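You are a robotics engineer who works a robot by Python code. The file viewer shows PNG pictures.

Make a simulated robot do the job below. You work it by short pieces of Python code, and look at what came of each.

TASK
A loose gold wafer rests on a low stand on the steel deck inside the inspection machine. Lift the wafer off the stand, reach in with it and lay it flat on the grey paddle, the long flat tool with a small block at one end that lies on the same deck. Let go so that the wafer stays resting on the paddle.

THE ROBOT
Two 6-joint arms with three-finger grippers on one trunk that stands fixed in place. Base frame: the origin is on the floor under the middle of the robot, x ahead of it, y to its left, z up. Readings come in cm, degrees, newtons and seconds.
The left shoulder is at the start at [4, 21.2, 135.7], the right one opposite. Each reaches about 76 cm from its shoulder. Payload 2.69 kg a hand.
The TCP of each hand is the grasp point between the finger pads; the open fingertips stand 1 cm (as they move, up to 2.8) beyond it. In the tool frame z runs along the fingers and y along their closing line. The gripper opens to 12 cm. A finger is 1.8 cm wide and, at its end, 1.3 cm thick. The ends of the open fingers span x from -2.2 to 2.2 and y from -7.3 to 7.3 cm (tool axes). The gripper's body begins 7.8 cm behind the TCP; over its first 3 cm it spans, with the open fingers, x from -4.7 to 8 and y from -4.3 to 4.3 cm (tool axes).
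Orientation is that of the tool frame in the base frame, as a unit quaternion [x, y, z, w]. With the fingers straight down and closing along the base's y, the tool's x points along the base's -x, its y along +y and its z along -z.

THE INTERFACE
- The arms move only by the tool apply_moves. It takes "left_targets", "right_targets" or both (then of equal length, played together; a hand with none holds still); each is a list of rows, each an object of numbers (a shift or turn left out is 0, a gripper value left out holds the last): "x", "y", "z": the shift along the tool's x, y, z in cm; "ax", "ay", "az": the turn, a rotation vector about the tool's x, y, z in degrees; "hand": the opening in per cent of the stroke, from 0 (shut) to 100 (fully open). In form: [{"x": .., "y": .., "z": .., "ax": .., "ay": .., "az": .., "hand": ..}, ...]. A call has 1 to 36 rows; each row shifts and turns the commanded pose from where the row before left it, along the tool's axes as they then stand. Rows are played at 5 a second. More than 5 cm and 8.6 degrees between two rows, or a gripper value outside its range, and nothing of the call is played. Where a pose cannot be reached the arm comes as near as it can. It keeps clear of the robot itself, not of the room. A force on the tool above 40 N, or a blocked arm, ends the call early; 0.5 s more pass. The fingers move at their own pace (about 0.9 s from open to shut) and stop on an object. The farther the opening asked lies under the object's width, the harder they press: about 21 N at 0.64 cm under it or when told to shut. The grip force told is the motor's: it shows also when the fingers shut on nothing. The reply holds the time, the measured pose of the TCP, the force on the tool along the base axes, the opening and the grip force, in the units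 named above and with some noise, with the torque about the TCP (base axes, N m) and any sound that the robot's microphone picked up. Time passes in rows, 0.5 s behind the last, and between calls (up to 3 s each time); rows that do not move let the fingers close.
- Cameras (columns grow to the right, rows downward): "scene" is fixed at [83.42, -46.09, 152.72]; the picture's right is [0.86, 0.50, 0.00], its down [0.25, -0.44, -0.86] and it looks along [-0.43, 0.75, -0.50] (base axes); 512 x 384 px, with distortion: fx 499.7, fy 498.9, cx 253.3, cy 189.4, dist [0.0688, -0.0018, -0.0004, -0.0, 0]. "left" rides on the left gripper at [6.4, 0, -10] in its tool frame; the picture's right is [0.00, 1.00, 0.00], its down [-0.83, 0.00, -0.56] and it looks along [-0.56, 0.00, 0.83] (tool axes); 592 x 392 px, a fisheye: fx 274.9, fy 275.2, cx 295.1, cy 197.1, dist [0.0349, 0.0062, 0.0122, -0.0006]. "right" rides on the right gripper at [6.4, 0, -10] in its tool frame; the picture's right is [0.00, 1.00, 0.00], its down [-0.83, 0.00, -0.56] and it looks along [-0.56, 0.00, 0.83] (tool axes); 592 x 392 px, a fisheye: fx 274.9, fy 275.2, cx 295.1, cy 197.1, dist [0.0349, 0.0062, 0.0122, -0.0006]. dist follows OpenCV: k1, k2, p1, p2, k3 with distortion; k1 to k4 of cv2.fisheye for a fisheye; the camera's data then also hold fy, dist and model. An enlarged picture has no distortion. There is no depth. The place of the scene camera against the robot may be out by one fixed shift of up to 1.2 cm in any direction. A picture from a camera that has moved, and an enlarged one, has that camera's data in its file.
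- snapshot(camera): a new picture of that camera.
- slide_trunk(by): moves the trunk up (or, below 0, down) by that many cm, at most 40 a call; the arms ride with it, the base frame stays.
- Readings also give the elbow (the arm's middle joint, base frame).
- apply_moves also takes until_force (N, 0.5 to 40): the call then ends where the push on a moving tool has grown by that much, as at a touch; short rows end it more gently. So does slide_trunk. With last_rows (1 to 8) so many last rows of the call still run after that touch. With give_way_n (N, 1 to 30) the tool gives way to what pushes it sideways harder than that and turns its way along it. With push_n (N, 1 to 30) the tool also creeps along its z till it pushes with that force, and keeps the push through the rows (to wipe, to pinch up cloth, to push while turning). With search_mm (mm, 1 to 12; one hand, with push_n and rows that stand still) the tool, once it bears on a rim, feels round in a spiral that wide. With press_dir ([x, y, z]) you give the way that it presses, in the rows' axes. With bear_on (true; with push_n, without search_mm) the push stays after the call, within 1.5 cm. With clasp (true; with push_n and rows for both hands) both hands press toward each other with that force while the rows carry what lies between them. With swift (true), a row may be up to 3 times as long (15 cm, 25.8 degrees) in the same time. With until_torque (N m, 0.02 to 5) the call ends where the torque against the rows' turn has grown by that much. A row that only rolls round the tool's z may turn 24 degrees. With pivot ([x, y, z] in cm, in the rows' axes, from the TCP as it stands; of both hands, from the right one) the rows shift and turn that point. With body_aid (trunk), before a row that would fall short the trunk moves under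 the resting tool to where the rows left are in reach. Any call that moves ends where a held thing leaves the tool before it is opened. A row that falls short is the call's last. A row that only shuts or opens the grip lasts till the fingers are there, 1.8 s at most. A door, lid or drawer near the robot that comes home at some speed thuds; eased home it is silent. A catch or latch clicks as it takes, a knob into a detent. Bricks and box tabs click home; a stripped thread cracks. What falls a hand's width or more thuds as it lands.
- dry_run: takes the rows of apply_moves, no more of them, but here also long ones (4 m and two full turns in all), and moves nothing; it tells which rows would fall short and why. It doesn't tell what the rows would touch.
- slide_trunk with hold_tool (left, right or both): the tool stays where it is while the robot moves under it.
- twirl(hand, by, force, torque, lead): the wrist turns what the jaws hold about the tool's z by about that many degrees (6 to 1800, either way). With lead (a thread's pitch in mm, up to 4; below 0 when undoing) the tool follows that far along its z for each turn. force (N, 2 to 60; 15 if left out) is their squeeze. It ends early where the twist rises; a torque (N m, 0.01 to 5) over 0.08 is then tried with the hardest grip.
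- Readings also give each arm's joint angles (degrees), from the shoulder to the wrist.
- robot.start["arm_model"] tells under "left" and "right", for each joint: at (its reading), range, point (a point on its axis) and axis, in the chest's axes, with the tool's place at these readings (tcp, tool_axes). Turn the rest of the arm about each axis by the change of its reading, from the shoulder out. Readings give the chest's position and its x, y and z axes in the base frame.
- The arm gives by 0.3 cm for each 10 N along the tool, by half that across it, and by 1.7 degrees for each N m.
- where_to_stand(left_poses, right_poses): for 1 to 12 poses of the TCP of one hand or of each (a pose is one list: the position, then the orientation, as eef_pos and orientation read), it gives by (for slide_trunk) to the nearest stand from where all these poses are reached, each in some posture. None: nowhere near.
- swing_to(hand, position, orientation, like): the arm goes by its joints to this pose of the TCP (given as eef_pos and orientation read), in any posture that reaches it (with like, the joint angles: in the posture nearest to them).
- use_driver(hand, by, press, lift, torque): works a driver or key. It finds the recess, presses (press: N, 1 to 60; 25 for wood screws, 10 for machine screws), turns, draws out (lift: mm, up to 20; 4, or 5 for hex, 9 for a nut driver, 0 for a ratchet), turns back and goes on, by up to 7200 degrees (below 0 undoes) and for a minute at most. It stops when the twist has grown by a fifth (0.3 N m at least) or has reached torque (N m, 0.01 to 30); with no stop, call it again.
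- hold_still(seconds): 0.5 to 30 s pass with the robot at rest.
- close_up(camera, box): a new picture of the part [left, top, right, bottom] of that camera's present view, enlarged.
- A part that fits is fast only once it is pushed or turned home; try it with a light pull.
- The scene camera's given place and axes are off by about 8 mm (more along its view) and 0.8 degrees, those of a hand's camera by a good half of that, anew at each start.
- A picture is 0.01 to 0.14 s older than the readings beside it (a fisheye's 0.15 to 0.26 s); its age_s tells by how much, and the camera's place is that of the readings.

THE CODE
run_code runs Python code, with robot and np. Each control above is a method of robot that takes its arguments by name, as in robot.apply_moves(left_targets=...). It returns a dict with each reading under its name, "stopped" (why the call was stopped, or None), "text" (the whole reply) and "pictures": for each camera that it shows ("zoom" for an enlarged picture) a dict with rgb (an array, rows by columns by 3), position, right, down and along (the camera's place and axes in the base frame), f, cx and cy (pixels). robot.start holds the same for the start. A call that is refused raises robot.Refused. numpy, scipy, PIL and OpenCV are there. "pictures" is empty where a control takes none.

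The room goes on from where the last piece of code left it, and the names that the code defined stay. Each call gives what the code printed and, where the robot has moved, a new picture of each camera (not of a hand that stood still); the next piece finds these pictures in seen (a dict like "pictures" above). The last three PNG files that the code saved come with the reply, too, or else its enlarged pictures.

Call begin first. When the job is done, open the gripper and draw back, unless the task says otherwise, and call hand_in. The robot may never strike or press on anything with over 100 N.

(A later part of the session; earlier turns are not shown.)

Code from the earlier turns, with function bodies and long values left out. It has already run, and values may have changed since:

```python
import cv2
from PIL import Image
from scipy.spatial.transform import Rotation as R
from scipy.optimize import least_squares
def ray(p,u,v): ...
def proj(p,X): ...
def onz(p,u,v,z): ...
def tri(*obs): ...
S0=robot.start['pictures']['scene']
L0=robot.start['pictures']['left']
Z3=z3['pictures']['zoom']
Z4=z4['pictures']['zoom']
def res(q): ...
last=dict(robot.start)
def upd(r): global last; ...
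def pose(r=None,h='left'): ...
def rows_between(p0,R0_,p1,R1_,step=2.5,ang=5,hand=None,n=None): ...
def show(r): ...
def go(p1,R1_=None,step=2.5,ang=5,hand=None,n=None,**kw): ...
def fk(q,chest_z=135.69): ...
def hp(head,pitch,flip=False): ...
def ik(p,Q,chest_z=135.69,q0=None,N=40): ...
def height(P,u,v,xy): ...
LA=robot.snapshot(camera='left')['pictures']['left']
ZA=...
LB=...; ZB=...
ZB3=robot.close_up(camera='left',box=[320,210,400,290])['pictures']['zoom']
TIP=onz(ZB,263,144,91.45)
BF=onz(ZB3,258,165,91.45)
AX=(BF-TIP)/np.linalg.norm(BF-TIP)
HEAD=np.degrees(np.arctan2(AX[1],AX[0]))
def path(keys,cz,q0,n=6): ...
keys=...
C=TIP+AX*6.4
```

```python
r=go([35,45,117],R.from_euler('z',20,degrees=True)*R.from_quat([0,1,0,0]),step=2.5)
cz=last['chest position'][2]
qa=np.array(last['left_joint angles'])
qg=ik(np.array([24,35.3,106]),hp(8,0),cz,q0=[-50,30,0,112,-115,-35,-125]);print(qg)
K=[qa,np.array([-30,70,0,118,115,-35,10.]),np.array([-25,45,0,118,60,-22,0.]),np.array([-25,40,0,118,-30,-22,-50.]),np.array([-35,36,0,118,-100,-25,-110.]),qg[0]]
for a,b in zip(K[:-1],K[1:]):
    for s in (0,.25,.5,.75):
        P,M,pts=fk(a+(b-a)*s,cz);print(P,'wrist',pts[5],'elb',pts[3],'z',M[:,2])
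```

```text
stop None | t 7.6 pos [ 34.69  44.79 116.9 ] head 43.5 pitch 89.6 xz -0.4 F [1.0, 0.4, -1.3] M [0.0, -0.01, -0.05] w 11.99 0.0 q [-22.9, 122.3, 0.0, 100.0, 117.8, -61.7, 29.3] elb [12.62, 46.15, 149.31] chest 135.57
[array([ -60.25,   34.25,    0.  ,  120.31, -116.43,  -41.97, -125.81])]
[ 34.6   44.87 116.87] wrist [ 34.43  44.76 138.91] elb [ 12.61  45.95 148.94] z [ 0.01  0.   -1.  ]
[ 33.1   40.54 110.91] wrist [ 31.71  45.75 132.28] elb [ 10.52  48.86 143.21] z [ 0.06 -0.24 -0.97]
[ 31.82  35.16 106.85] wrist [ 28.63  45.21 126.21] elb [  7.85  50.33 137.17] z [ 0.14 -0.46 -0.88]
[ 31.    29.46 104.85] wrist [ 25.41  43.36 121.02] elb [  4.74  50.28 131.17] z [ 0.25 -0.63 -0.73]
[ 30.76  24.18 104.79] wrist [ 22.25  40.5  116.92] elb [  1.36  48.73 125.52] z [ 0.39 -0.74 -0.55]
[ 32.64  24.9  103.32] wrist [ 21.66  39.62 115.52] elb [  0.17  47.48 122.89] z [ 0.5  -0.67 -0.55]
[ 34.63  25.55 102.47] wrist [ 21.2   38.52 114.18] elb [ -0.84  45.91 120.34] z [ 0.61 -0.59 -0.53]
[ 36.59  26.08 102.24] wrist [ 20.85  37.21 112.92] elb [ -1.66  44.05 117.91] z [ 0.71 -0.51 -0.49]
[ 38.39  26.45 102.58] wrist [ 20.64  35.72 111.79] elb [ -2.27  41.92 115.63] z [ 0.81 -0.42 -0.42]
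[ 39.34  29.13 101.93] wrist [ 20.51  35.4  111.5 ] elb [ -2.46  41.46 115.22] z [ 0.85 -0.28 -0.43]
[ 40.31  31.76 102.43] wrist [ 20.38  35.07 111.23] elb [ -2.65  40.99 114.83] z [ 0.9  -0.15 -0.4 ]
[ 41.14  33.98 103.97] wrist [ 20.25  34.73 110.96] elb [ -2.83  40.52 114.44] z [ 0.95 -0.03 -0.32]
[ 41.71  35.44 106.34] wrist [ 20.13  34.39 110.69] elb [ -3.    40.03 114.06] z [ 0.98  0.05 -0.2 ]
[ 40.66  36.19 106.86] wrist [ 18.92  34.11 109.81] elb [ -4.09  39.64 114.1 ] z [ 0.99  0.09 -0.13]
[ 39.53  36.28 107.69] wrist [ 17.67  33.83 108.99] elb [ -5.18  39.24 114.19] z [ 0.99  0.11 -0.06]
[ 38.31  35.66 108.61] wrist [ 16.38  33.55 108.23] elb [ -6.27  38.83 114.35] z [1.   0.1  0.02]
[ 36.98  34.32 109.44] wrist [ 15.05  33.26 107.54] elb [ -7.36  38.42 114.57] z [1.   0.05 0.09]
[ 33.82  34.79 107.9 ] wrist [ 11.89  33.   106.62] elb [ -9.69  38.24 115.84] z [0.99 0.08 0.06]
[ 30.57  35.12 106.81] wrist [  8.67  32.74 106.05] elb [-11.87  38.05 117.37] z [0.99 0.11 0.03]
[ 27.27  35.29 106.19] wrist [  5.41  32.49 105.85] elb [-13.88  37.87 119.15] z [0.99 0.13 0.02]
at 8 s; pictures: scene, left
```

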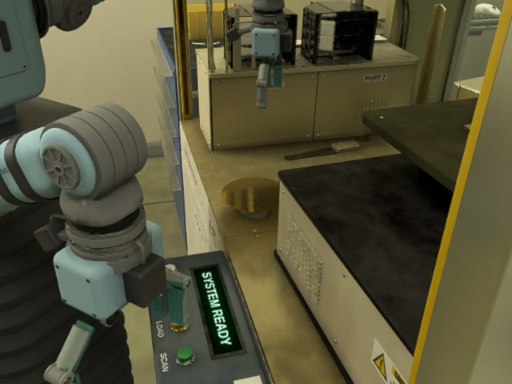

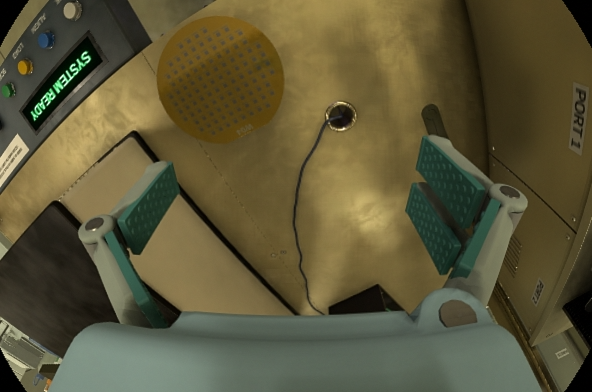

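```python
LC=robot.snapshot(camera='left')['pictures']['left']
ZC=robot.close_up(camera='left',box=[140,0,300,160])['pictures']['zoom']
for z in (114,118,122): print('plate corner',onz(S0,364,114,z))
K=[qa,np.array([-5,75,0,122,115,-35,10.]),np.array([-5,48,0,128,60,-22,0.]),np.array([-12,42,0,128,-30,-22,-50.]),np.array([-28,38,0,128,-100,-25,-110.]),np.array([-50,40,0,128,-105,-38,-132.])]
for a,b in zip(K[:-1],K[1:]):
    for s in (0,.25,.5,.75,1):
        P,M,pts=fk(a+(b-a)*s,cz);print(P,'wrist',pts[5],'elb',pts[3],'z',M[:,2])
def edge_pts(P,c,z,r,n=72,w=14):
    im=cv2.GaussianBlur(P['rgb'].astype(np.float32),(0,0),1.0)
    ch=im[...,2]/(im[...,0]+5)
    out=[]
    cc=proj(P,[[c[0],c[1],z]])[0]
    for a in np.linspace(0,2*np.pi,n,endpoint=False):
        u=proj(P,[[c[0]+r*np.cos(a),c[1]+r*np.sin(a),z]])[0]
        d=(u-cc)/np.linalg.norm(u-cc);t=np.arange(-w,w+.1,.25);pts=u+t[:,None]*d
        if pts.min()<1 or pts[:,0].max()>im.shape[1]-2 or pts[:,1].max()>im.shape[0]-2: continue
        v=cv2.remap(ch,pts[:,0].astype(np.float32)[None],pts[:,1].astype(np.float32)[None],cv2.INTER_LINEAR)[0]
        g=v[8:]-v[:-8];k=np.argmax(g)
        if g[k]>0.04: out.append(pts[k+4])
    return np.array(out)
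E=[(Z4,edge_pts(Z4,(36.66,36.85),96,7.42)),(ZC,edge_pts(ZC,(36.66,36.85),96,7.42)),(LA,edge_pts(LA,(36.66,36.85),96,7.42,w=6))]
def res(q):
    return [np.hypot(*(onz(P,u,v,q[2])[:2]-q[:2]))-q[3] for P,e in E for u,v in e]
s=least_squares(res,[36.6,36.8,96,7.5],loss='cauchy',f_scale=0.05);print(s.x,np.median(np.abs(res(s.x))),[len(e) for P,e in E])
```

```text
plate corner [ 54.28  49.34 114.  ]
plate corner [ 57.29  39.48 118.  ]
plate corner [ 60.3   29.62 122.  ]
[ 34.6   44.87 116.87] wrist [ 34.43  44.76 138.91] elb [ 12.61  45.95 148.94] z [ 0.01  0.   -1.  ]
[ 35.43  40.2  114.51] wrist [ 31.97  45.17 135.7 ] elb [  9.84  48.64 144.45] z [ 0.16 -0.23 -0.96]
[ 36.89  34.53 114.14] wrist [ 30.11  44.26 132.71] elb [  7.72  50.16 139.2 ] z [ 0.31 -0.44 -0.84]
[ 38.51  28.55 116.01] wrist [ 28.82  42.29 130.26] elb [  6.44  50.45 133.53] z [ 0.44 -0.62 -0.65]
[ 39.74  22.96 120.08] wrist [ 27.95  39.54 128.55] elb [  6.07  49.5  127.79] z [ 0.53 -0.75 -0.38]
[ 39.74  22.96 120.08] wrist [ 27.95  39.54 128.55] elb [  6.07  49.5  127.79] z [ 0.53 -0.75 -0.38]
[ 41.31  22.74 119.41] wrist [ 27.5   38.31 126.67] elb [  5.79  48.41 124.53] z [ 0.63 -0.71 -0.33]
[ 42.78  22.45 119.51] wrist [ 27.06  36.9  125.  ] elb [  5.51  46.95 121.41] z [ 0.71 -0.66 -0.25]
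[ 44.    22.17 120.3 ] wrist [ 26.63  35.34 123.56] elb [  5.26  45.13 118.49] z [ 0.79 -0.6  -0.15]
[ 44.86  21.95 121.67] wrist [ 26.2   33.67 122.36] elb [  5.02  42.97 115.81] z [ 0.85 -0.53 -0.03]
[ 44.86  21.95 121.67] wrist [ 26.2   33.67 122.36] elb [  5.02  42.97 115.81] z [ 0.85 -0.53 -0.03]
[ 45.92  24.52 120.47] wrist [ 25.75  33.37 121.37] elb [  4.35  42.45 115.22] z [ 0.92 -0.4  -0.04]
[ 46.47  27.09 120.22] wrist [ 25.26  33.06 120.4 ] elb [  3.65  41.92 114.68] z [ 0.96 -0.27 -0.01]
[ 46.46  29.3  120.81] wrist [ 24.73  32.74 119.46] elb [  2.92  41.37 114.17] z [ 0.99 -0.16  0.06]
[ 45.87  30.83 122.04] wrist [ 24.17  32.42 118.54] elb [  2.16  40.8  113.7 ] z [ 0.98 -0.07  0.16]
[ 45.87  30.83 122.04] wrist [ 24.17  32.42 118.54] elb [  2.16  40.8  113.7 ] z [ 0.98 -0.07  0.16]
[ 44.47  31.7  121.35] wrist [ 22.87  32.2  116.99] elb [  0.54  40.42 113.56] z [ 0.98 -0.02  0.2 ]
[ 42.82  31.95 120.97] wrist [ 21.46  31.97 115.54] elb [ -1.1   40.03 113.54] z [ 0.97 -0.    0.25]
[ 40.99  31.51 120.74] wrist [ 19.95  31.75 114.19] elb [ -2.76  39.64 113.65] z [ 0.95 -0.01  0.3 ]
[ 39.02  30.38 120.48] wrist [ 18.33  31.52 112.97] elb [ -4.42  39.24 113.89] z [ 0.94 -0.05  0.34]
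[ 39.02  30.38 120.48] wrist [ 18.33  31.52 112.97] elb [ -4.42  39.24 113.89] z [ 0.94 -0.05  0.34]
[ 37.23  31.19 118.18] wrist [ 16.15  31.63 111.77] elb [ -6.38  39.44 114.92] z [ 0.96 -0.02  0.29]
[ 35.25  31.96 116.11] wrist [ 13.87  31.75 110.78] elb [ -8.21  39.64 116.14] z [0.97 0.01 0.24]
[ 33.12  32.68 114.27] wrist [ 11.51  31.86 110.02] elb [ -9.9   39.84 117.51] z [0.98 0.04 0.19]
[ 30.85  33.35 112.69] wrist [  9.09  31.97 109.47] elb [-11.45  40.03 119.03] z [0.99 0.06 0.15]
[36.68 36.77 95.82  7.47] 0.056660105237954284 [72, 51, 66]
at 8 s; pictures: 026_zoom.png
```

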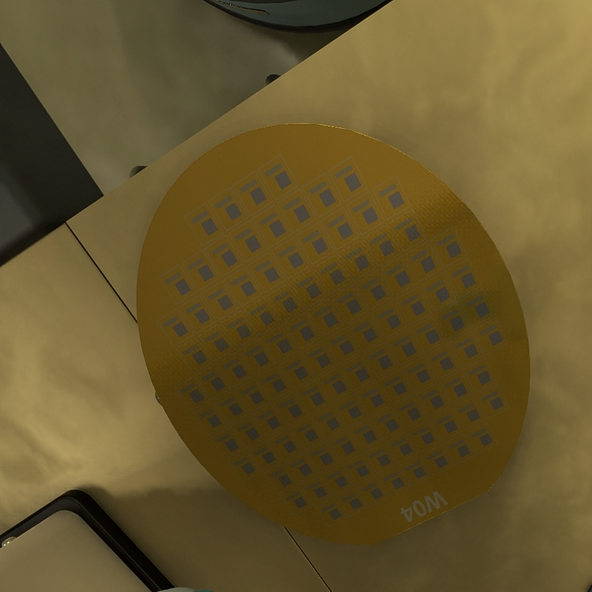

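```python
ZR=robot.close_up(camera='scene',box=[160,0,300,105])['pictures']['zoom']
```

```text
at 8 s; pictures: 027_zoom.png
```

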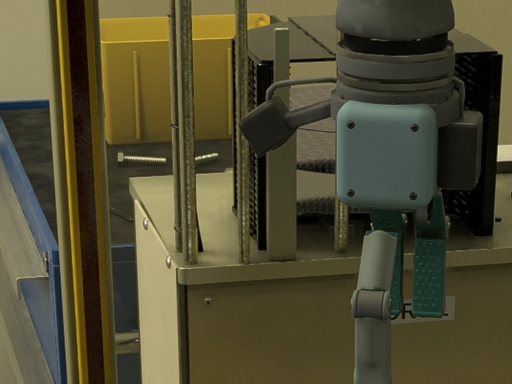

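```python
r=go([34,45,118],R.from_euler('z',75,degrees=True)*R.from_quat([0,1,0,0]),step=2.5,ang=7)
robot.hold_still(seconds=0.5)
LD=robot.snapshot(camera='left')['pictures']['left']
print(proj(LD,[[10.5,56.4,91.3],[10.5,57,113.5]]))
Image.fromarray(LD['rgb']).resize((1184,784),Image.LANCZOS).save('l.png')
```

```text
stop None | t 9.5 pos [ 34.1   45.16 118.08] head 127.8 pitch 89.9 xz -0.1 F [-0.2, -1.1, -0.4] M [-0.02, 0.0, -0.01] w 11.99 0.0 q [-19.9, 121.1, 0.0, 100.0, 117.6, -65.2, 85.0] elb [11.93, 46.59, 148.96] chest 135.68
[[462.63 125.48]
 [567.16 216.27]]
at 10 s; pictures: scene, left, l.png
```

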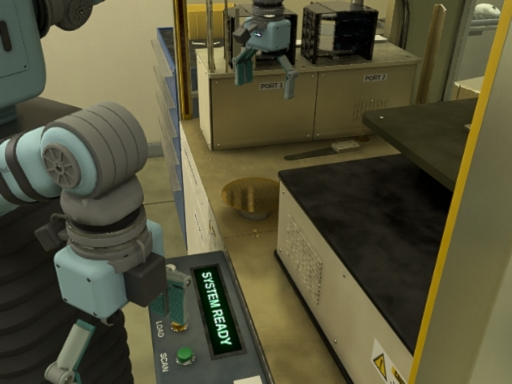

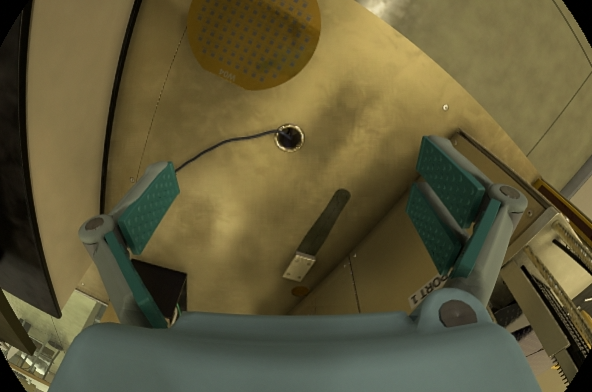

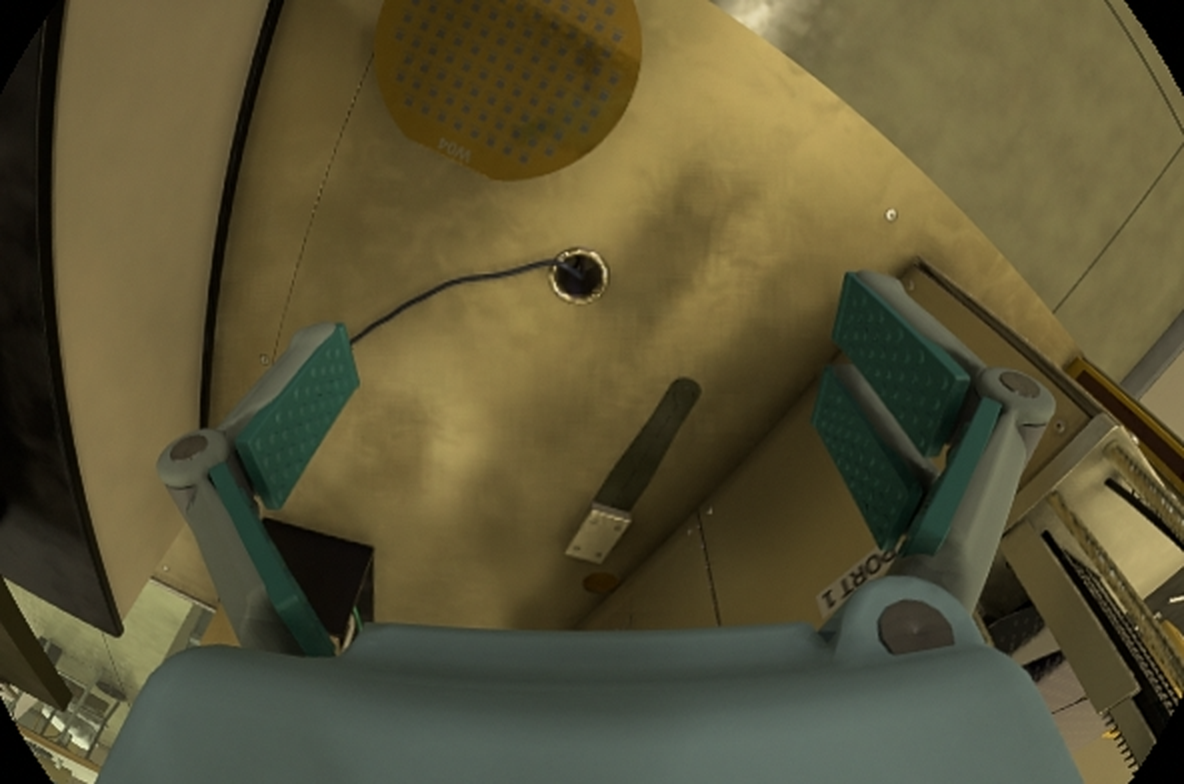

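```python
print('corner bottom',onz(LD,919/2,258/2,91.2))
print('top corner',tri((LD,1118/2,424/2),(ZR,184,266)))
print('rod1',tri((LD,1116/2,448/2),(ZR,191,262)),'rod2',tri((LD,1052/2,498/2),(ZR,245,262)))
qa=np.array(last['left_joint angles']);cz=last['chest position'][2]
K=[qa,np.array([-35,108,0,120,125,-30,70.]),np.array([-42,90,0,130,110,-25,60.]),np.array([-30,68,0,132,80,-22,40.]),np.array([-15,48,0,130,40,-22,10.]),np.array([-15,42,0,130,-30,-22,-50.]),np.array([-28,38,0,128,-100,-25,-110.]),np.array([-50,40,0,128,-105,-38,-132.])]
for a,b in zip(K[:-1],K[1:]):
    for s in (0,.33,.67):
        P,M,pts=fk(a+(b-a)*s,cz);print(P,'wrist',pts[5],'elb',pts[3],'fa',pts[4],'z',M[:,2])
```

```text
corner bottom [11.01 56.94 91.2 ]
top corner (array([ 12.01,  55.73, 113.96]), [0.41, 0.41])
rod1 (array([ 11.17,  57.69, 113.65]), [0.32, 0.32]) rod2 (array([ 14.61,  59.61, 113.71]), [0.42, 0.42])
[ 34.06  45.04 118.1 ] wrist [ 34.05  45.07 140.14] elb [ 11.73  46.28 149.  ] fa [ 19.51  47.48 146.95] z [-0. -0. -1.]
[ 33.73  39.62 113.2 ] wrist [ 32.73  43.64 134.85] elb [ 12.04  47.35 146.52] fa [ 19.49  47.77 143.29] z [ 0.04 -0.18 -0.98]
[ 32.63  33.83 109.74] wrist [ 30.56  41.88 130.16] elb [ 11.94  48.3  143.96] fa [ 18.87  47.84 139.73] z [ 0.09 -0.37 -0.93]
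[ 31.2   28.5  107.95] wrist [ 27.83  39.99 126.45] elb [ 11.44  49.06 141.53] fa [ 17.74  47.71 136.58] z [ 0.15 -0.52 -0.84]
[ 28.95  26.49 106.45] wrist [ 25.61  39.3  124.07] elb [  9.89  49.85 138.9 ] fa [ 15.94  48.01 133.78] z [ 0.15 -0.58 -0.8 ]
[ 26.81  24.25 105.46] wrist [ 23.26  38.36 122.01] elb [  8.04  50.34 136.27] fa [ 13.88  48.   131.1 ] z [ 0.16 -0.64 -0.75]
[ 24.96  21.99 105.04] wrist [ 20.95  37.27 120.41] elb [  6.03  50.5  133.85] fa [ 11.71  47.7  128.73] z [ 0.18 -0.69 -0.7 ]
[ 27.56  21.6  105.89] wrist [ 20.61  36.91 120.13] elb [  3.87  50.26 131.08] fa [ 10.08  47.4  126.67] z [ 0.31 -0.69 -0.65]
[ 30.35  21.15 107.23] wrist [ 20.45  36.29 119.81] elb [  2.11  49.53 127.97] fa [  8.8   46.66 124.36] z [ 0.45 -0.69 -0.57]
[ 33.05  20.72 109.01] wrist [ 20.47  35.46 119.52] elb [  0.88  48.37 124.8 ] fa [  7.98  45.53 122.02] z [ 0.57 -0.67 -0.48]
[ 36.49  21.56 110.75] wrist [ 21.22  34.9  119.38] elb [  0.54  46.92 121.81] fa [  8.    44.31 119.89] z [ 0.69 -0.61 -0.39]
[ 39.83  22.48 113.09] wrist [ 22.17  34.11 119.32] elb [  0.78  45.08 118.79] fa [  8.5   42.73 117.76] z [ 0.8  -0.53 -0.28]
[ 42.72  23.42 115.85] wrist [ 23.26  33.14 119.39] elb [  1.57  42.97 116.03] fa [  9.44  40.89 115.86] z [ 0.88 -0.44 -0.16]
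[ 44.    25.99 116.73] wrist [ 23.15  32.76 119.  ] elb [  1.38  42.28 115.32] fa [  9.26  40.27 115.21] z [ 0.95 -0.31 -0.1 ]
[ 44.71  28.3  118.63] wrist [ 23.05  32.35 118.61] elb [  1.19  41.55 114.6 ] fa [  9.09  39.6  114.57] z [ 0.98 -0.18  0.  ]
[ 44.69  29.88 121.17] wrist [ 22.95  31.94 118.24] elb [  1.01  40.8  113.94] fa [  8.93  38.93 113.96] z [ 0.99 -0.09  0.13]
[ 43.2   31.25 120.75] wrist [ 21.59  31.82 116.43] elb [ -0.75  40.3  113.8 ] fa [  7.16  38.53 113.2 ] z [ 0.98 -0.03  0.2 ]
[ 41.22  31.46 120.69] wrist [ 20.02  31.67 114.66] elb [ -2.61  39.76 113.82] fa [  5.26  38.1  112.57] z [ 0.96 -0.01  0.27]
[ 39.02  30.38 120.59] wrist [ 18.33  31.52 113.08] elb [ -4.42  39.24 114.  ] fa [  3.34  37.68 112.12] z [ 0.94 -0.05  0.34]
[ 36.61  31.44 117.6 ] wrist [ 15.43  31.67 111.54] elb [ -6.98  39.5  115.4 ] fa [  0.47  37.92 112.55] z [ 0.96 -0.01  0.28]
[ 33.82  32.45 114.94] wrist [ 12.27  31.82 110.35] elb [ -9.38  39.77 117.16] fa [ -2.37  38.17 113.35] z [0.98 0.03 0.21]
at 10 s; pictures: none, as the robot has not moved
```

```python
K=[qa,np.array([2,115,0,122,125,-55,70.]),np.array([0,92,0,132,115,-38,60.]),np.array([-14,78,0,133,95,-28,50.]),np.array([-15,50,0,130,40,-22,10.]),np.array([-15,42,0,130,-30,-22,-50.]),np.array([-28,38,0,128,-100,-25,-110.]),np.array([-50,40,0,128,-105,-38,-132.])]
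for a,b in zip(K[:4],K[1:5]):
    for s in (0,.33,.67):
        P,M,pts=fk(a+(b-a)*s,cz);print(P,'wrist',pts[5],'elb',pts[3],'d %.1f'%np.hypot(*(pts[3][:2]-[11,57.7])),'fa',pts[4],'z',M[:,2])
def jrows(qs,cz,hand=None,dq=7.):
    p,Q=pose();rows=[]
    for a,b in zip(qs[:-1],qs[1:]):
        n=int(np.ceil(max(np.abs(b-a).max(),abs((b-a)[4]+(b-a)[6]))/dq))
        for s in np.linspace(0,1,n+1)[1:]:
            P,M,_=fk(a+(b-a)*s,cz);Q1=R.from_matrix(M)
            rows+=rows_between(p,Q,P,Q1,4,8.4,hand);p,Q=P,Q1
    return rows
rows=jrows(K[:3],cz,hand=25,dq=4);print(len(rows));print(robot.dry_run(left_targets=rows)['text'])
```

```text
[ 34.06  45.04 118.1 ] wrist [ 34.05  45.07 140.14] elb [ 11.73  46.28 149.  ] d 11.4 fa [ 19.51  47.48 146.95] z [-0. -0. -1.]
[ 34.73  40.28 119.95] wrist [ 32.38  42.92 141.71] elb [  9.8   46.79 149.  ] d 11.0 fa [ 17.76  47.13 147.39] z [ 0.11 -0.12 -0.99]
[ 34.79  35.34 122.31] wrist [ 30.39  40.64 143.24] elb [  7.94  47.29 148.71] d 10.8 fa [ 15.98  46.69 147.66] z [ 0.2  -0.24 -0.95]
[ 34.11  30.63 124.83] wrist [ 28.17  38.41 144.58] elb [  6.3   47.74 148.18] d 11.0 fa [ 14.28  46.2  147.73] z [ 0.27 -0.35 -0.9 ]
[ 34.77  27.64 123.53] wrist [ 27.7   38.14 141.57] elb [  6.53  49.15 144.54] d 9.6 fa [ 14.39  47.09 144.07] z [ 0.32 -0.48 -0.82]
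[ 35.22  24.34 123.02] wrist [ 27.08  37.5  138.72] elb [  6.68  50.08 140.62] d 8.8 fa [ 14.39  47.5  140.27] z [ 0.37 -0.6  -0.71]
[ 35.42  21.12 123.4 ] wrist [ 26.35  36.57 136.23] elb [  6.74  50.48 136.73] d 8.4 fa [ 14.28  47.42 136.61] z [ 0.41 -0.7  -0.58]
[ 35.94  20.79 121.18] wrist [ 26.14  36.45 133.21] elb [  6.62  50.47 134.14] d 8.5 fa [ 14.13  47.37 133.67] z [ 0.44 -0.71 -0.55]
[ 36.19  20.44 119.02] wrist [ 25.57  36.22 130.16] elb [  6.09  50.25 131.54] d 8.9 fa [ 13.56  47.13 130.71] z [ 0.48 -0.72 -0.51]
[ 36.17  20.14 117.05] wrist [ 24.69  35.91 127.31] elb [  5.19  49.86 129.12] d 9.8 fa [ 12.6   46.74 127.95] z [ 0.52 -0.72 -0.47]
[ 38.83  21.28 116.34] wrist [ 24.27  35.53 124.76] elb [  4.03  48.51 124.73] d 11.5 fa [ 11.6   45.65 123.93] z [ 0.66 -0.65 -0.38]
[ 41.11  22.53 116.  ] wrist [ 23.82  34.71 122.18] elb [  2.86  46.38 120.49] d 13.9 fa [ 10.58  43.86 120.02] z [ 0.78 -0.55 -0.28]
12
every row is in reach
at 10 s; pictures: scene
```

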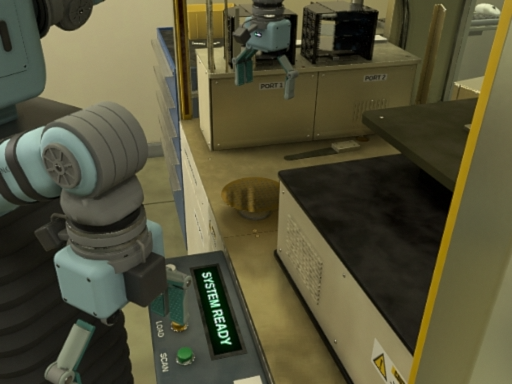

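```python
r=upd(robot.apply_moves(left_targets=jrows(K[:2],cz,hand=25,dq=3)));show(r)
if r['stopped'] is None and np.abs(np.array(r['left_joint angles'])-K[1]).max()<6:
    cz=r['chest position'][2]
    r=upd(robot.apply_moves(left_targets=jrows([np.array(r['left_joint angles']),K[2],K[3]],cz,dq=1.6)));show(r)
```

```text
stop None | t 11.9 pos [ 34.25  30.61 124.94] head -52.4 pitch 63.6 xz 3.4 F [-1.4, 0.9, -0.1] M [-0.03, 0.01, 0.01] w 3.07 0.1 q [2.1, 115.1, 0.0, 122.1, 125.1, -54.9, 69.6] elb [6.41, 47.83, 148.26] chest 135.68
stop None | t 19.0 pos [ 35.99  20.12 117.15] head -54.4 pitch 27.4 xz -11.6 F [-0.1, -0.2, 0.3] M [0.0, 0.03, -0.02] w 3.07 0.0 q [-15.6, 80.3, 0.0, 132.9, 98.2, -25.3, 47.8] elb [5.45, 50.08, 130.38] chest 135.58
at 19 s; pictures: scene, left
```

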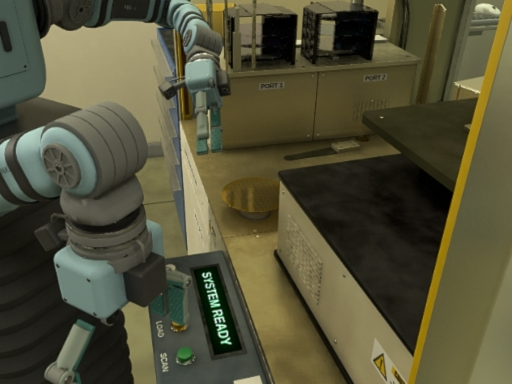

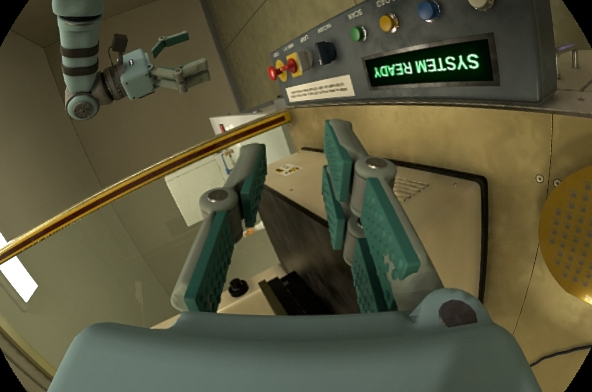

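```python
for k in (4,5,6,7):
    cz=last['chest position'][2]
    rows=jrows([np.array(last['left_joint angles']),K[k]],cz,dq=5.5)
    d=robot.dry_run(left_targets=rows)['text']
    if not d.startswith('every'): print(d);break
    r=upd(robot.apply_moves(left_targets=rows));show(r)
    if r['stopped'] or np.abs(np.array(r['left_joint angles'])-K[k]).max()>12: print('off');break
```

```text
stop None | t 23.4 pos [ 42.73  23.83 115.75] head -26.6 pitch 10.3 xz -79.7 F [-0.5, -0.2, -0.2] M [-0.01, 0.0, -0.01] w 3.07 0.0 q [-15.2, 50.2, 0.0, 130.1, 39.4, -22.0, 10.4] elb [1.85, 43.68, 116.68] chest 135.58
stop None | t 28.5 pos [ 44.55  29.87 121.14] head -5.2 pitch -7.6 xz 27.3 F [0.0, -0.9, -0.1] M [0.03, -0.01, 0.01] w 3.07 0.0 q [-15.4, 42.0, 0.0, 130.3, -30.6, -22.3, -49.4] elb [1.12, 41.04, 114.01] chest 135.58
stop None | t 33.8 pos [ 39.28  30.4  120.43] head -3.3 pitch -20.2 xz 28.7 F [-0.5, 0.1, 0.4] M [-0.01, 0.01, 0.04] w 3.07 0.0 q [-27.8, 37.6, 0.0, 127.5, -101.9, -24.7, -108.5] elb [-4.36, 39.01, 113.79] chest 135.58
stop None | t 35.2 pos [ 30.42  33.48 112.84] head 3.4 pitch -8.2 xz 5.0 F [-0.5, 0.0, 0.1] M [0.0, 0.0, -0.01] w 3.07 0.0 q [-51.4, 41.1, 0.0, 128.4, -104.9, -39.2, -131.6] elb [-11.6, 40.48, 119.46] chest 135.69
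at 35 s; pictures: scene, left
```

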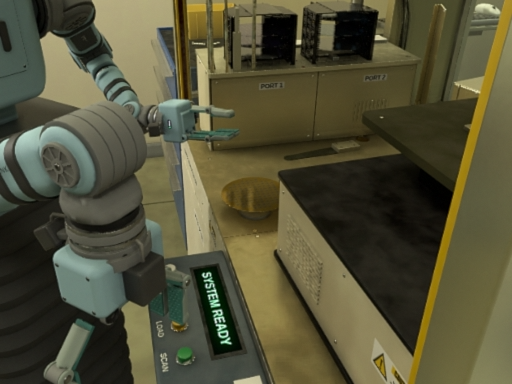

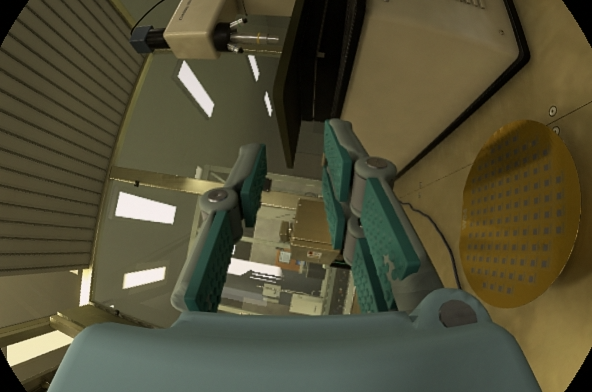

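```python
r=go([25,35.1,106],hp(8,0),step=1.5,ang=3)
r=upd(robot.hold_still(seconds=0.6));show(r)
def zs(P3,half=40,cam='scene',asp=0.75):
    P=robot.snapshot(camera=cam)['pictures'][cam] if cam!='scene' else S0
    u,v=proj(P,[P3])[0]
    H,Wd=P['rgb'].shape[:2]
    hv=half*asp if cam=='scene' else half
    u=np.clip(u,half,Wd-half);v=np.clip(v,hv,H-hv)
    return robot.close_up(camera=cam,box=[int(u-half),int(v-hv),int(u+half),int(v+hv)])['pictures']['zoom']
p,Q=pose()
G1=zs(p+Q.apply([0,0,-5]),50)
G2=robot.close_up(camera='left',box=[180,90,420,330])['pictures']['zoom']
def big(P,name,s=2,pts=None):
    im=cv2.resize(P['rgb'],None,fx=s,fy=s,interpolation=cv2.INTER_CUBIC).copy()
    if pts is not None:
        for u,v in proj(P,pts): cv2.circle(im,(int(round((u+.5)*s-.5)),int(round((v+.5)*s-.5))),2,(255,0,0),-1)
    Image.fromarray(im).save(name)
big(G1,'g1.png',2,[p]);big(G2,'g2.png',2,[p])
```

```text
stop None | t 36.7 pos [ 25.23  34.89 105.91] head 8.4 pitch -0.1 xz -0.1 F [0.1, 0.7, -1.0] M [0.0, 0.02, -0.01] w 3.07 0.1 q [-57.3, 32.5, 0.0, 120.4, -115.3, -39.1, -128.2] elb [-15.25, 37.11, 119.91] chest 135.69
stop None | t 37.3 pos [ 25.25  34.89 105.92] head 8.4 pitch -0.0 xz 0.0 F [0.2, -0.2, 0.0] M [0.03, -0.01, 0.01] w 3.07 0.0 q [-57.3, 32.6, 0.0, 120.6, -115.0, -39.0, -128.4] elb [-15.25, 37.11, 119.91] chest 135.69
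at 37 s; pictures: scene, left, g1.png, g2.png
```

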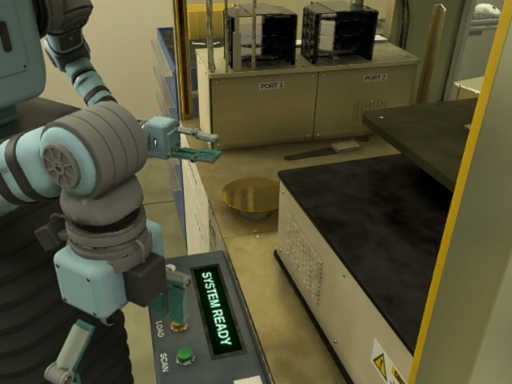

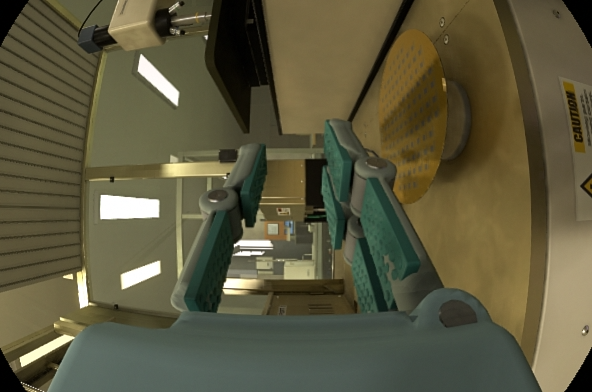

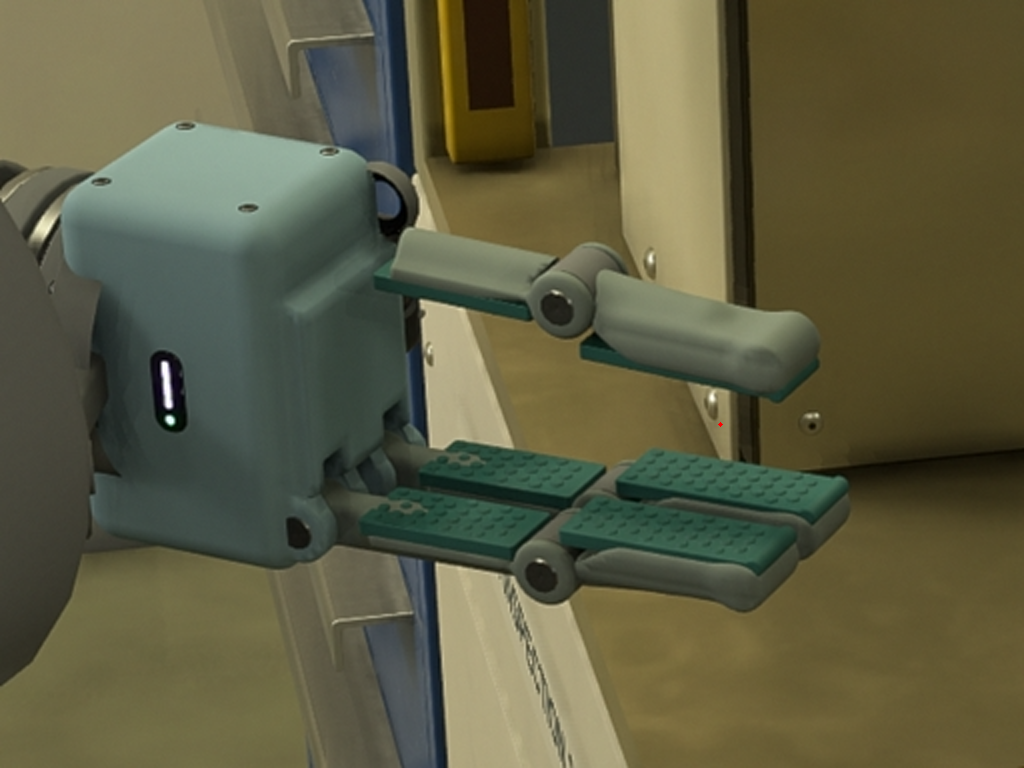

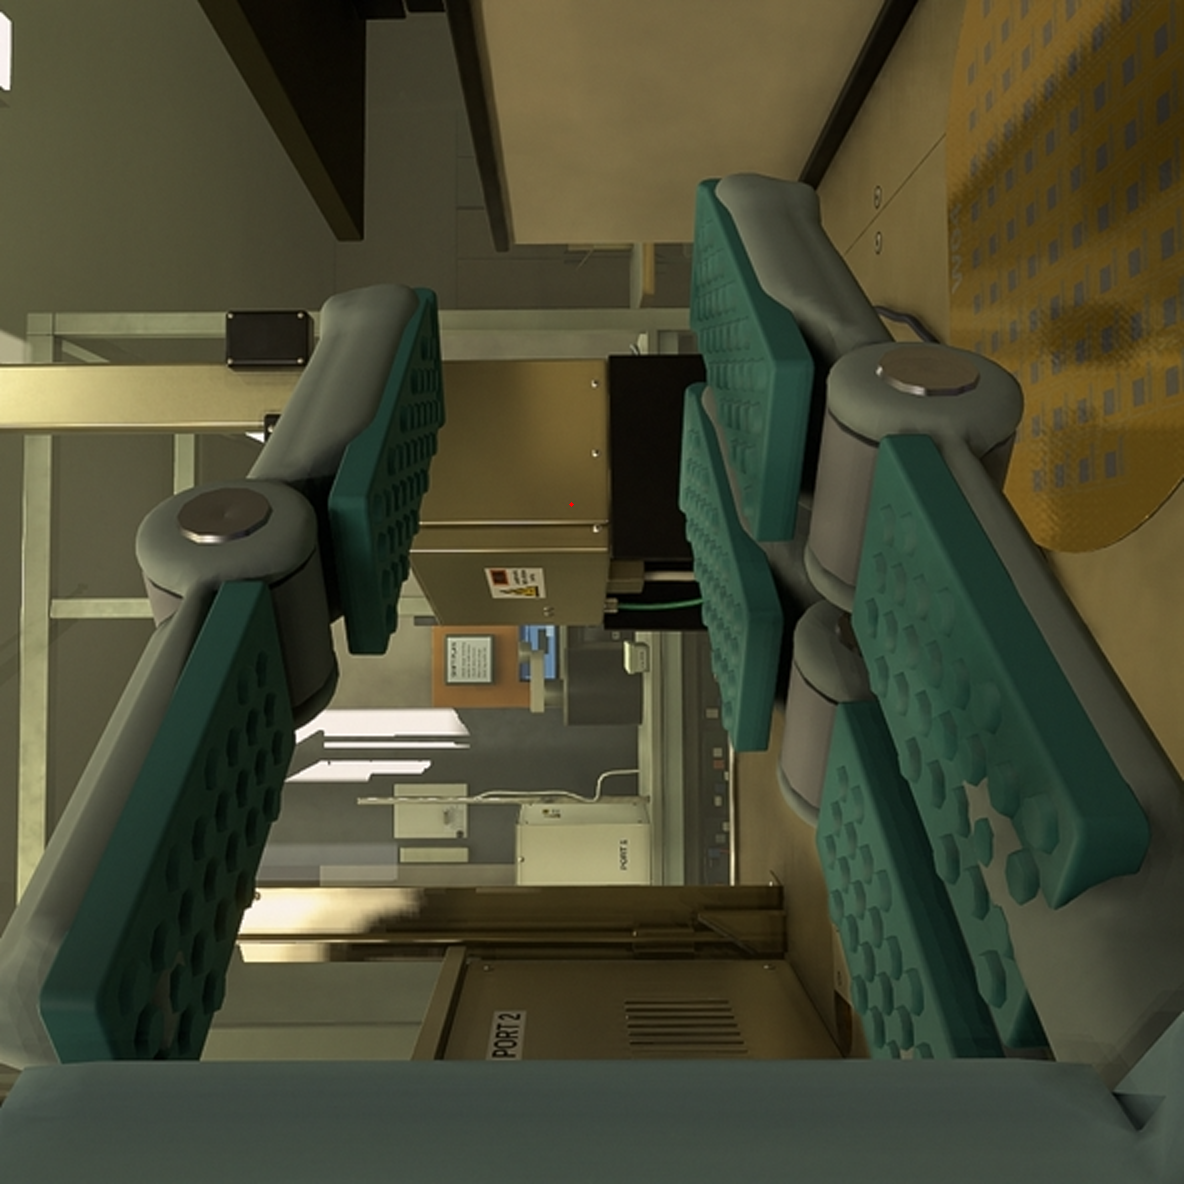

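```python
def tool_hit(P,u,v,axis,val,r=None):
    p,Q=pose(r);o,d=ray(P,u,v);o=Q.inv().apply(o-p);d=Q.inv().apply(d);return o+d*(val-o[axis])/d[axis]
print('cam in tool',pose()[1].inv().apply(G2['position']-pose()[0]))
print('lower tip',tool_hit(G2,697/2,182/2,0,2.2),'pad rear',tool_hit(G2,775/2,365/2,0,2.2),'upper tip',tool_hit(G2,435/2,290/2,0,.9),'outer',tool_hit(G2,815/2,190/2,0,2.0),'knuckle',tool_hit(G2,928/2,372/2,0,2.4),tool_hit(G2,1023/2,400/2,0,2.1))
W=np.array([36.68,36.77,95.82]);Qg=hp(8,0);fg=Qg.apply([0,0,1])
p1=W-fg*12.6
rows=rows_between(*pose(),p1+[0,0,2.5],Qg,1.2,3)
print(robot.dry_run(left_targets=rows)['text'])
r=go(p1+[0,0,2.5],Qg,step=1.2)
r=upd(robot.hold_still(seconds=0.5))
G3=robot.close_up(camera='left',box=[200,30,400,230])['pictures']['zoom'];R3=r
```

```text
cam in tool [ 6.4  -0.01 -9.9 ]
lower tip [2.2  1.43 3.18] pad rear [ 2.2   1.63 -1.4 ] upper tip [ 0.9  -1.59  3.27] outer [2.   2.82 3.48] knuckle [ 2.4   2.67 -1.94] [ 2.1   3.48 -1.83]
every row is in reach
stop None | t 39.2 pos [24.02 35.01 98.37] head 7.8 pitch -0.0 xz 0.0 F [-0.4, -0.1, 0.9] M [-0.01, -0.02, -0.01] w 3.07 0.0 q [-48.5, 22.4, 0.0, 99.1, -141.9, -41.6, -104.3] elb [-14.44, 32.1, 115.54] chest 135.7
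at 40 s; pictures: scene, left, 054_zoom.png
```

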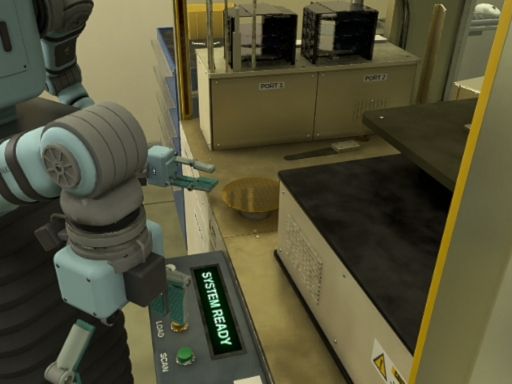

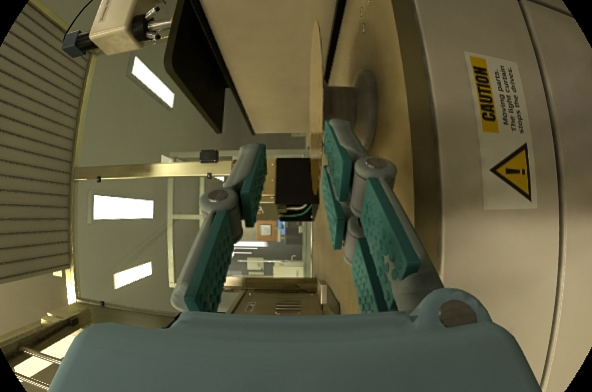

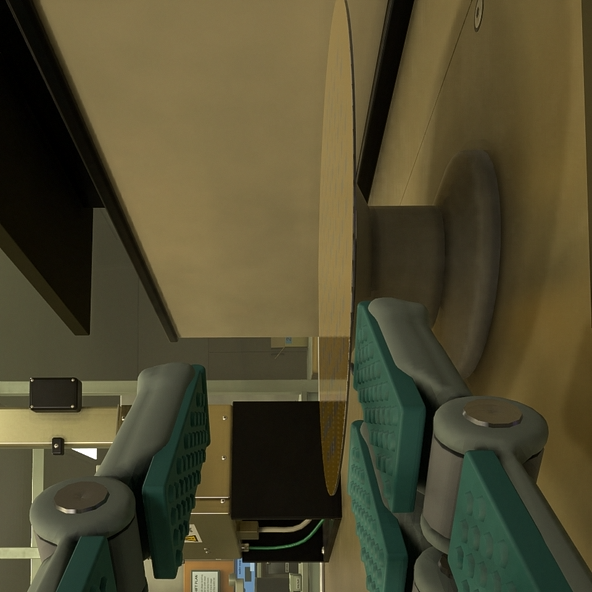

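```python
r=go(p1+[0,0,0.1],Qg,step=0.6,until_force=5)
r=upd(robot.hold_still(seconds=0.5));show(r)
G4=robot.close_up(camera='left',box=[200,20,400,220])['pictures']['zoom'];R4=r
G5=robot.close_up(camera='left',box=[255,100,345,190])['pictures']['zoom']
G6=zs(pose()[0]+[2,0,-1],50)
```

```text
stop None | t 41.1 pos [24.33 35.12 95.8 ] head 7.8 pitch -0.0 xz 0.0 F [-0.6, 0.0, 0.4] M [0.0, 0.0, 0.0] w 3.07 0.1 q [-44.4, 20.1, 0.0, 91.7, -147.8, -43.6, -99.1] elb [-13.39, 31.13, 114.08] chest 135.7
stop None | t 41.6 pos [24.31 35.11 95.8 ] head 7.9 pitch 0.1 xz 0.2 F [0.5, -1.1, 0.5] M [-0.02, 0.01, 0.03] w 3.07 0.2 q [-44.5, 20.2, 0.0, 91.8, -147.7, -43.4, -99.2] elb [-13.19, 31.27, 114.02] chest 135.7
at 42 s; pictures: scene, left, 058_zoom.png, 059_zoom.png, 060_zoom.png
```

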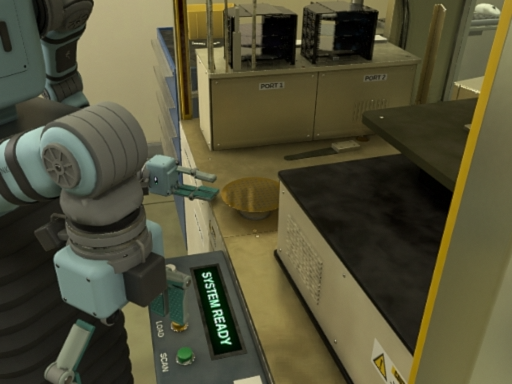

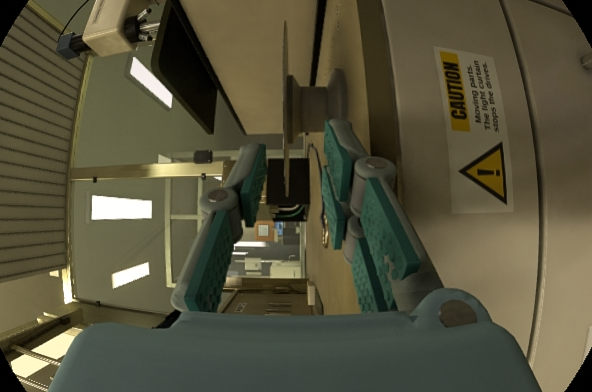

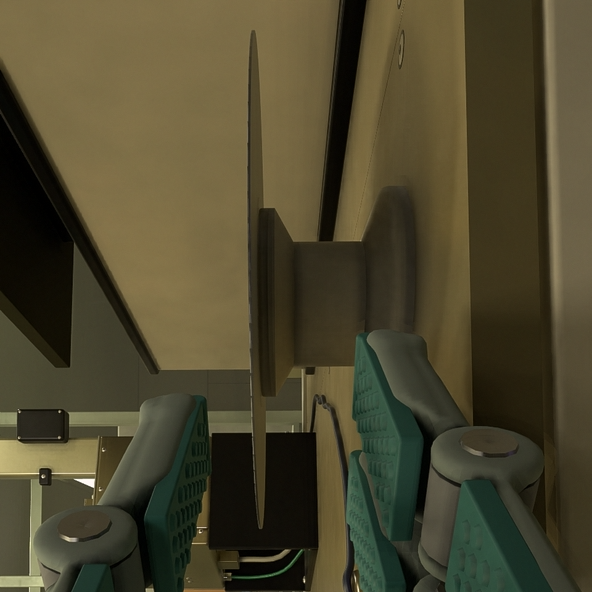

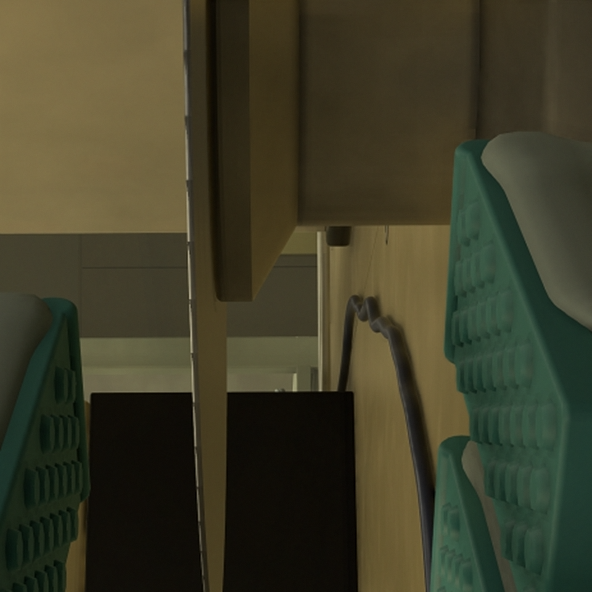

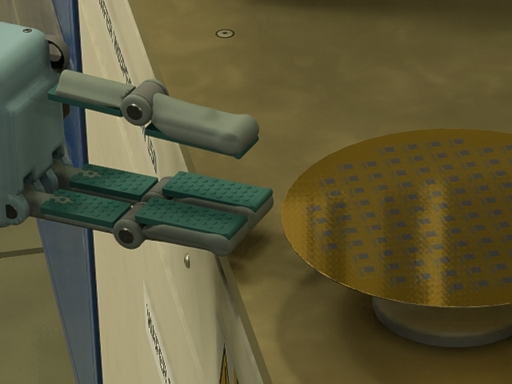

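```python
p,Q=pose(R4)
# near edge point on the tool axis
e=W-fg*7.5
print('pred',proj(G5,[e]),proj(G5,[e+[0,0,.6]]))
for z in (96.2,96.4,96.5,96.6):
    ring=np.array([[W[0]+7.5*np.cos(a),W[1]+7.5*np.sin(a),z] for a in np.radians(np.arange(0,360,5))])
    uv=proj(G4,ring);uv3=proj(G3,ring);print(z,'G4 u',uv[:,0].min(),uv[:,0].max(),'v',uv[:,1].min(),uv[:,1].max(),'ends u',uv[uv[:,1].argmin(),0],uv[uv[:,1].argmax(),0],'| G3',uv3[:,0].min(),uv3[:,0].max(),uv3[:,1].max())
print('seen G4 u 248..266 v 30..529 ends 253,261 ; G3 u 318..356 v max 496')
# bundle with hand-eye correction
CR=np.array([[0,1,0],[-.83,0,-.56],[-.56,0,.83]]);CR=CR/np.linalg.norm(CR,axis=1)[:,None]
print(np.array([Q.inv().apply(G4[k]) for k in('right','down','along')]))
big(LD,'ld.png',2);
```

```text
pred [[260.46 323.74]] [[196.71 324.01]]
96.2 G4 u 260.60807996343567 270.0335590304317 v 32.416494159745184 541.7768957835145 ends u 262.8114257100891 267.63353081215985 | G3 326.78351689185695 373.70209139928926 509.0171275328086
96.4 G4 u 251.53579294063252 265.44240211931645 v 32.44341284436695 541.8049339909253 ends u 255.23169883225768 261.43574273281996 | G3 322.1887757959415 364.548129329418 509.03777802510535
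96.5 G4 u 246.98499222814678 263.15276180468516 v 32.456872478835635 541.8189533434594 ends u 251.44175312792862 258.3367936900661 | G3 319.8913915107875 359.97109376733533 509.04810335268627
96.6 G4 u 242.42792166886488 260.8714339179389 v 32.47033230808188 541.8329728618833 ends u 247.6517525784032 255.23780797772173 | G3 317.5939980674294 355.3940218532439 509.05842873455606
seen G4 u 248..266 v 30..529 ends 253,261 ; G3 u 318..356 v max 496
[[-0.01  1.   -0.  ]
 [-0.83 -0.01 -0.55]
 [-0.55 -0.    0.83]]
at 42 s; pictures: ld.png
```

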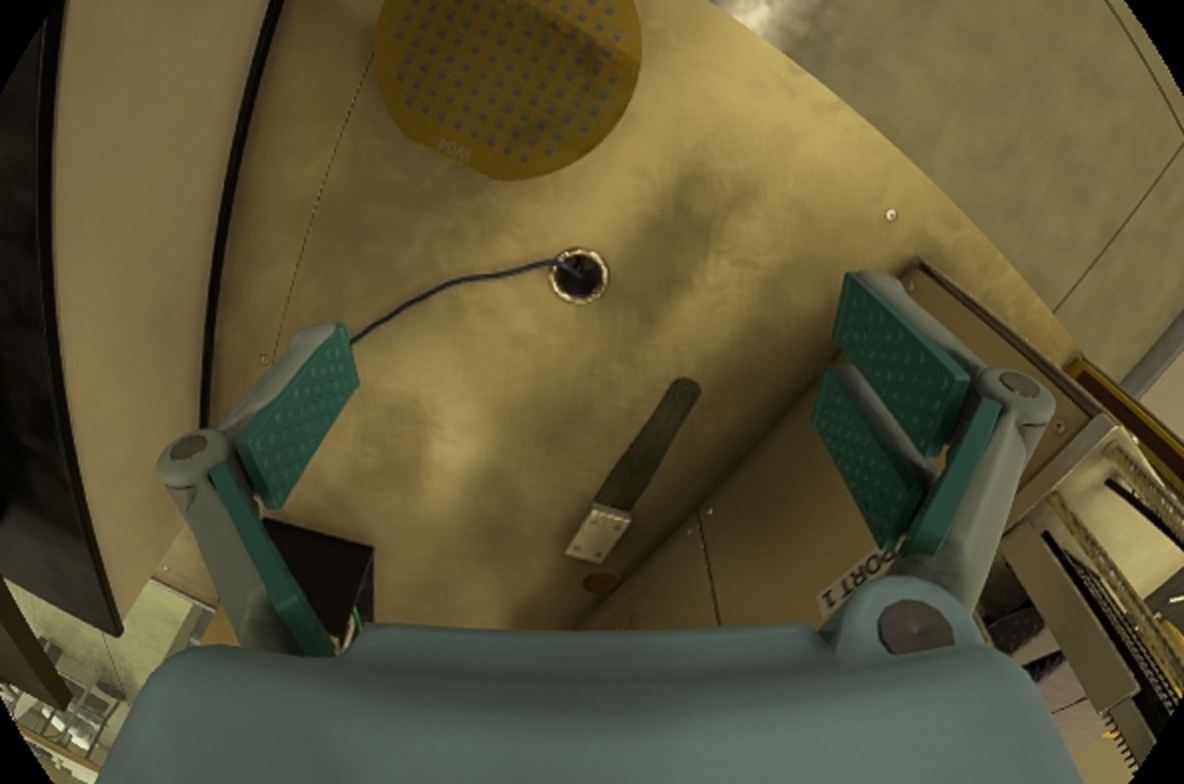

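```python
def camM(P): return np.stack([P['right'],P['down'],P['along']],1)
def corr(P,he,own=np.zeros(6)):
    M=camM(P);x=np.array(he)+own
    M2=M@R.from_rotvec(np.radians(x[3:])).as_matrix()
    D=dict(P);D['position']=np.array(P['position'])+M@x[:3];D['right'],D['down'],D['along']=M2.T
    return D
print(np.abs(camM(Z3)-camM(L0)).max(),np.abs(camM(G4)-camM(G5)).max())
print({k:v for k,v in G4.items() if k!='rgb'})
print(camM(Z3),camM(L0))
```

```text
0.0 0.0
{'position': array([15.19, 27.21, 95.83]), 'right': array([-0.,  0., -1.]), 'down': array([-0.66,  0.75,  0.  ]), 'along': array([ 0.75,  0.66, -0.  ]), 'f': 680.9, 'cx': 280.0, 'cy': 529.2, 'age_s': 0.24}
[[ 0.    0.83  0.56]
 [ 1.   -0.   -0.  ]
 [ 0.    0.56 -0.83]] [[ 0.    0.83  0.56]
 [ 1.   -0.   -0.  ]
 [ 0.    0.56 -0.83]]
at 42 s; pictures: none, as the robot has not moved
```

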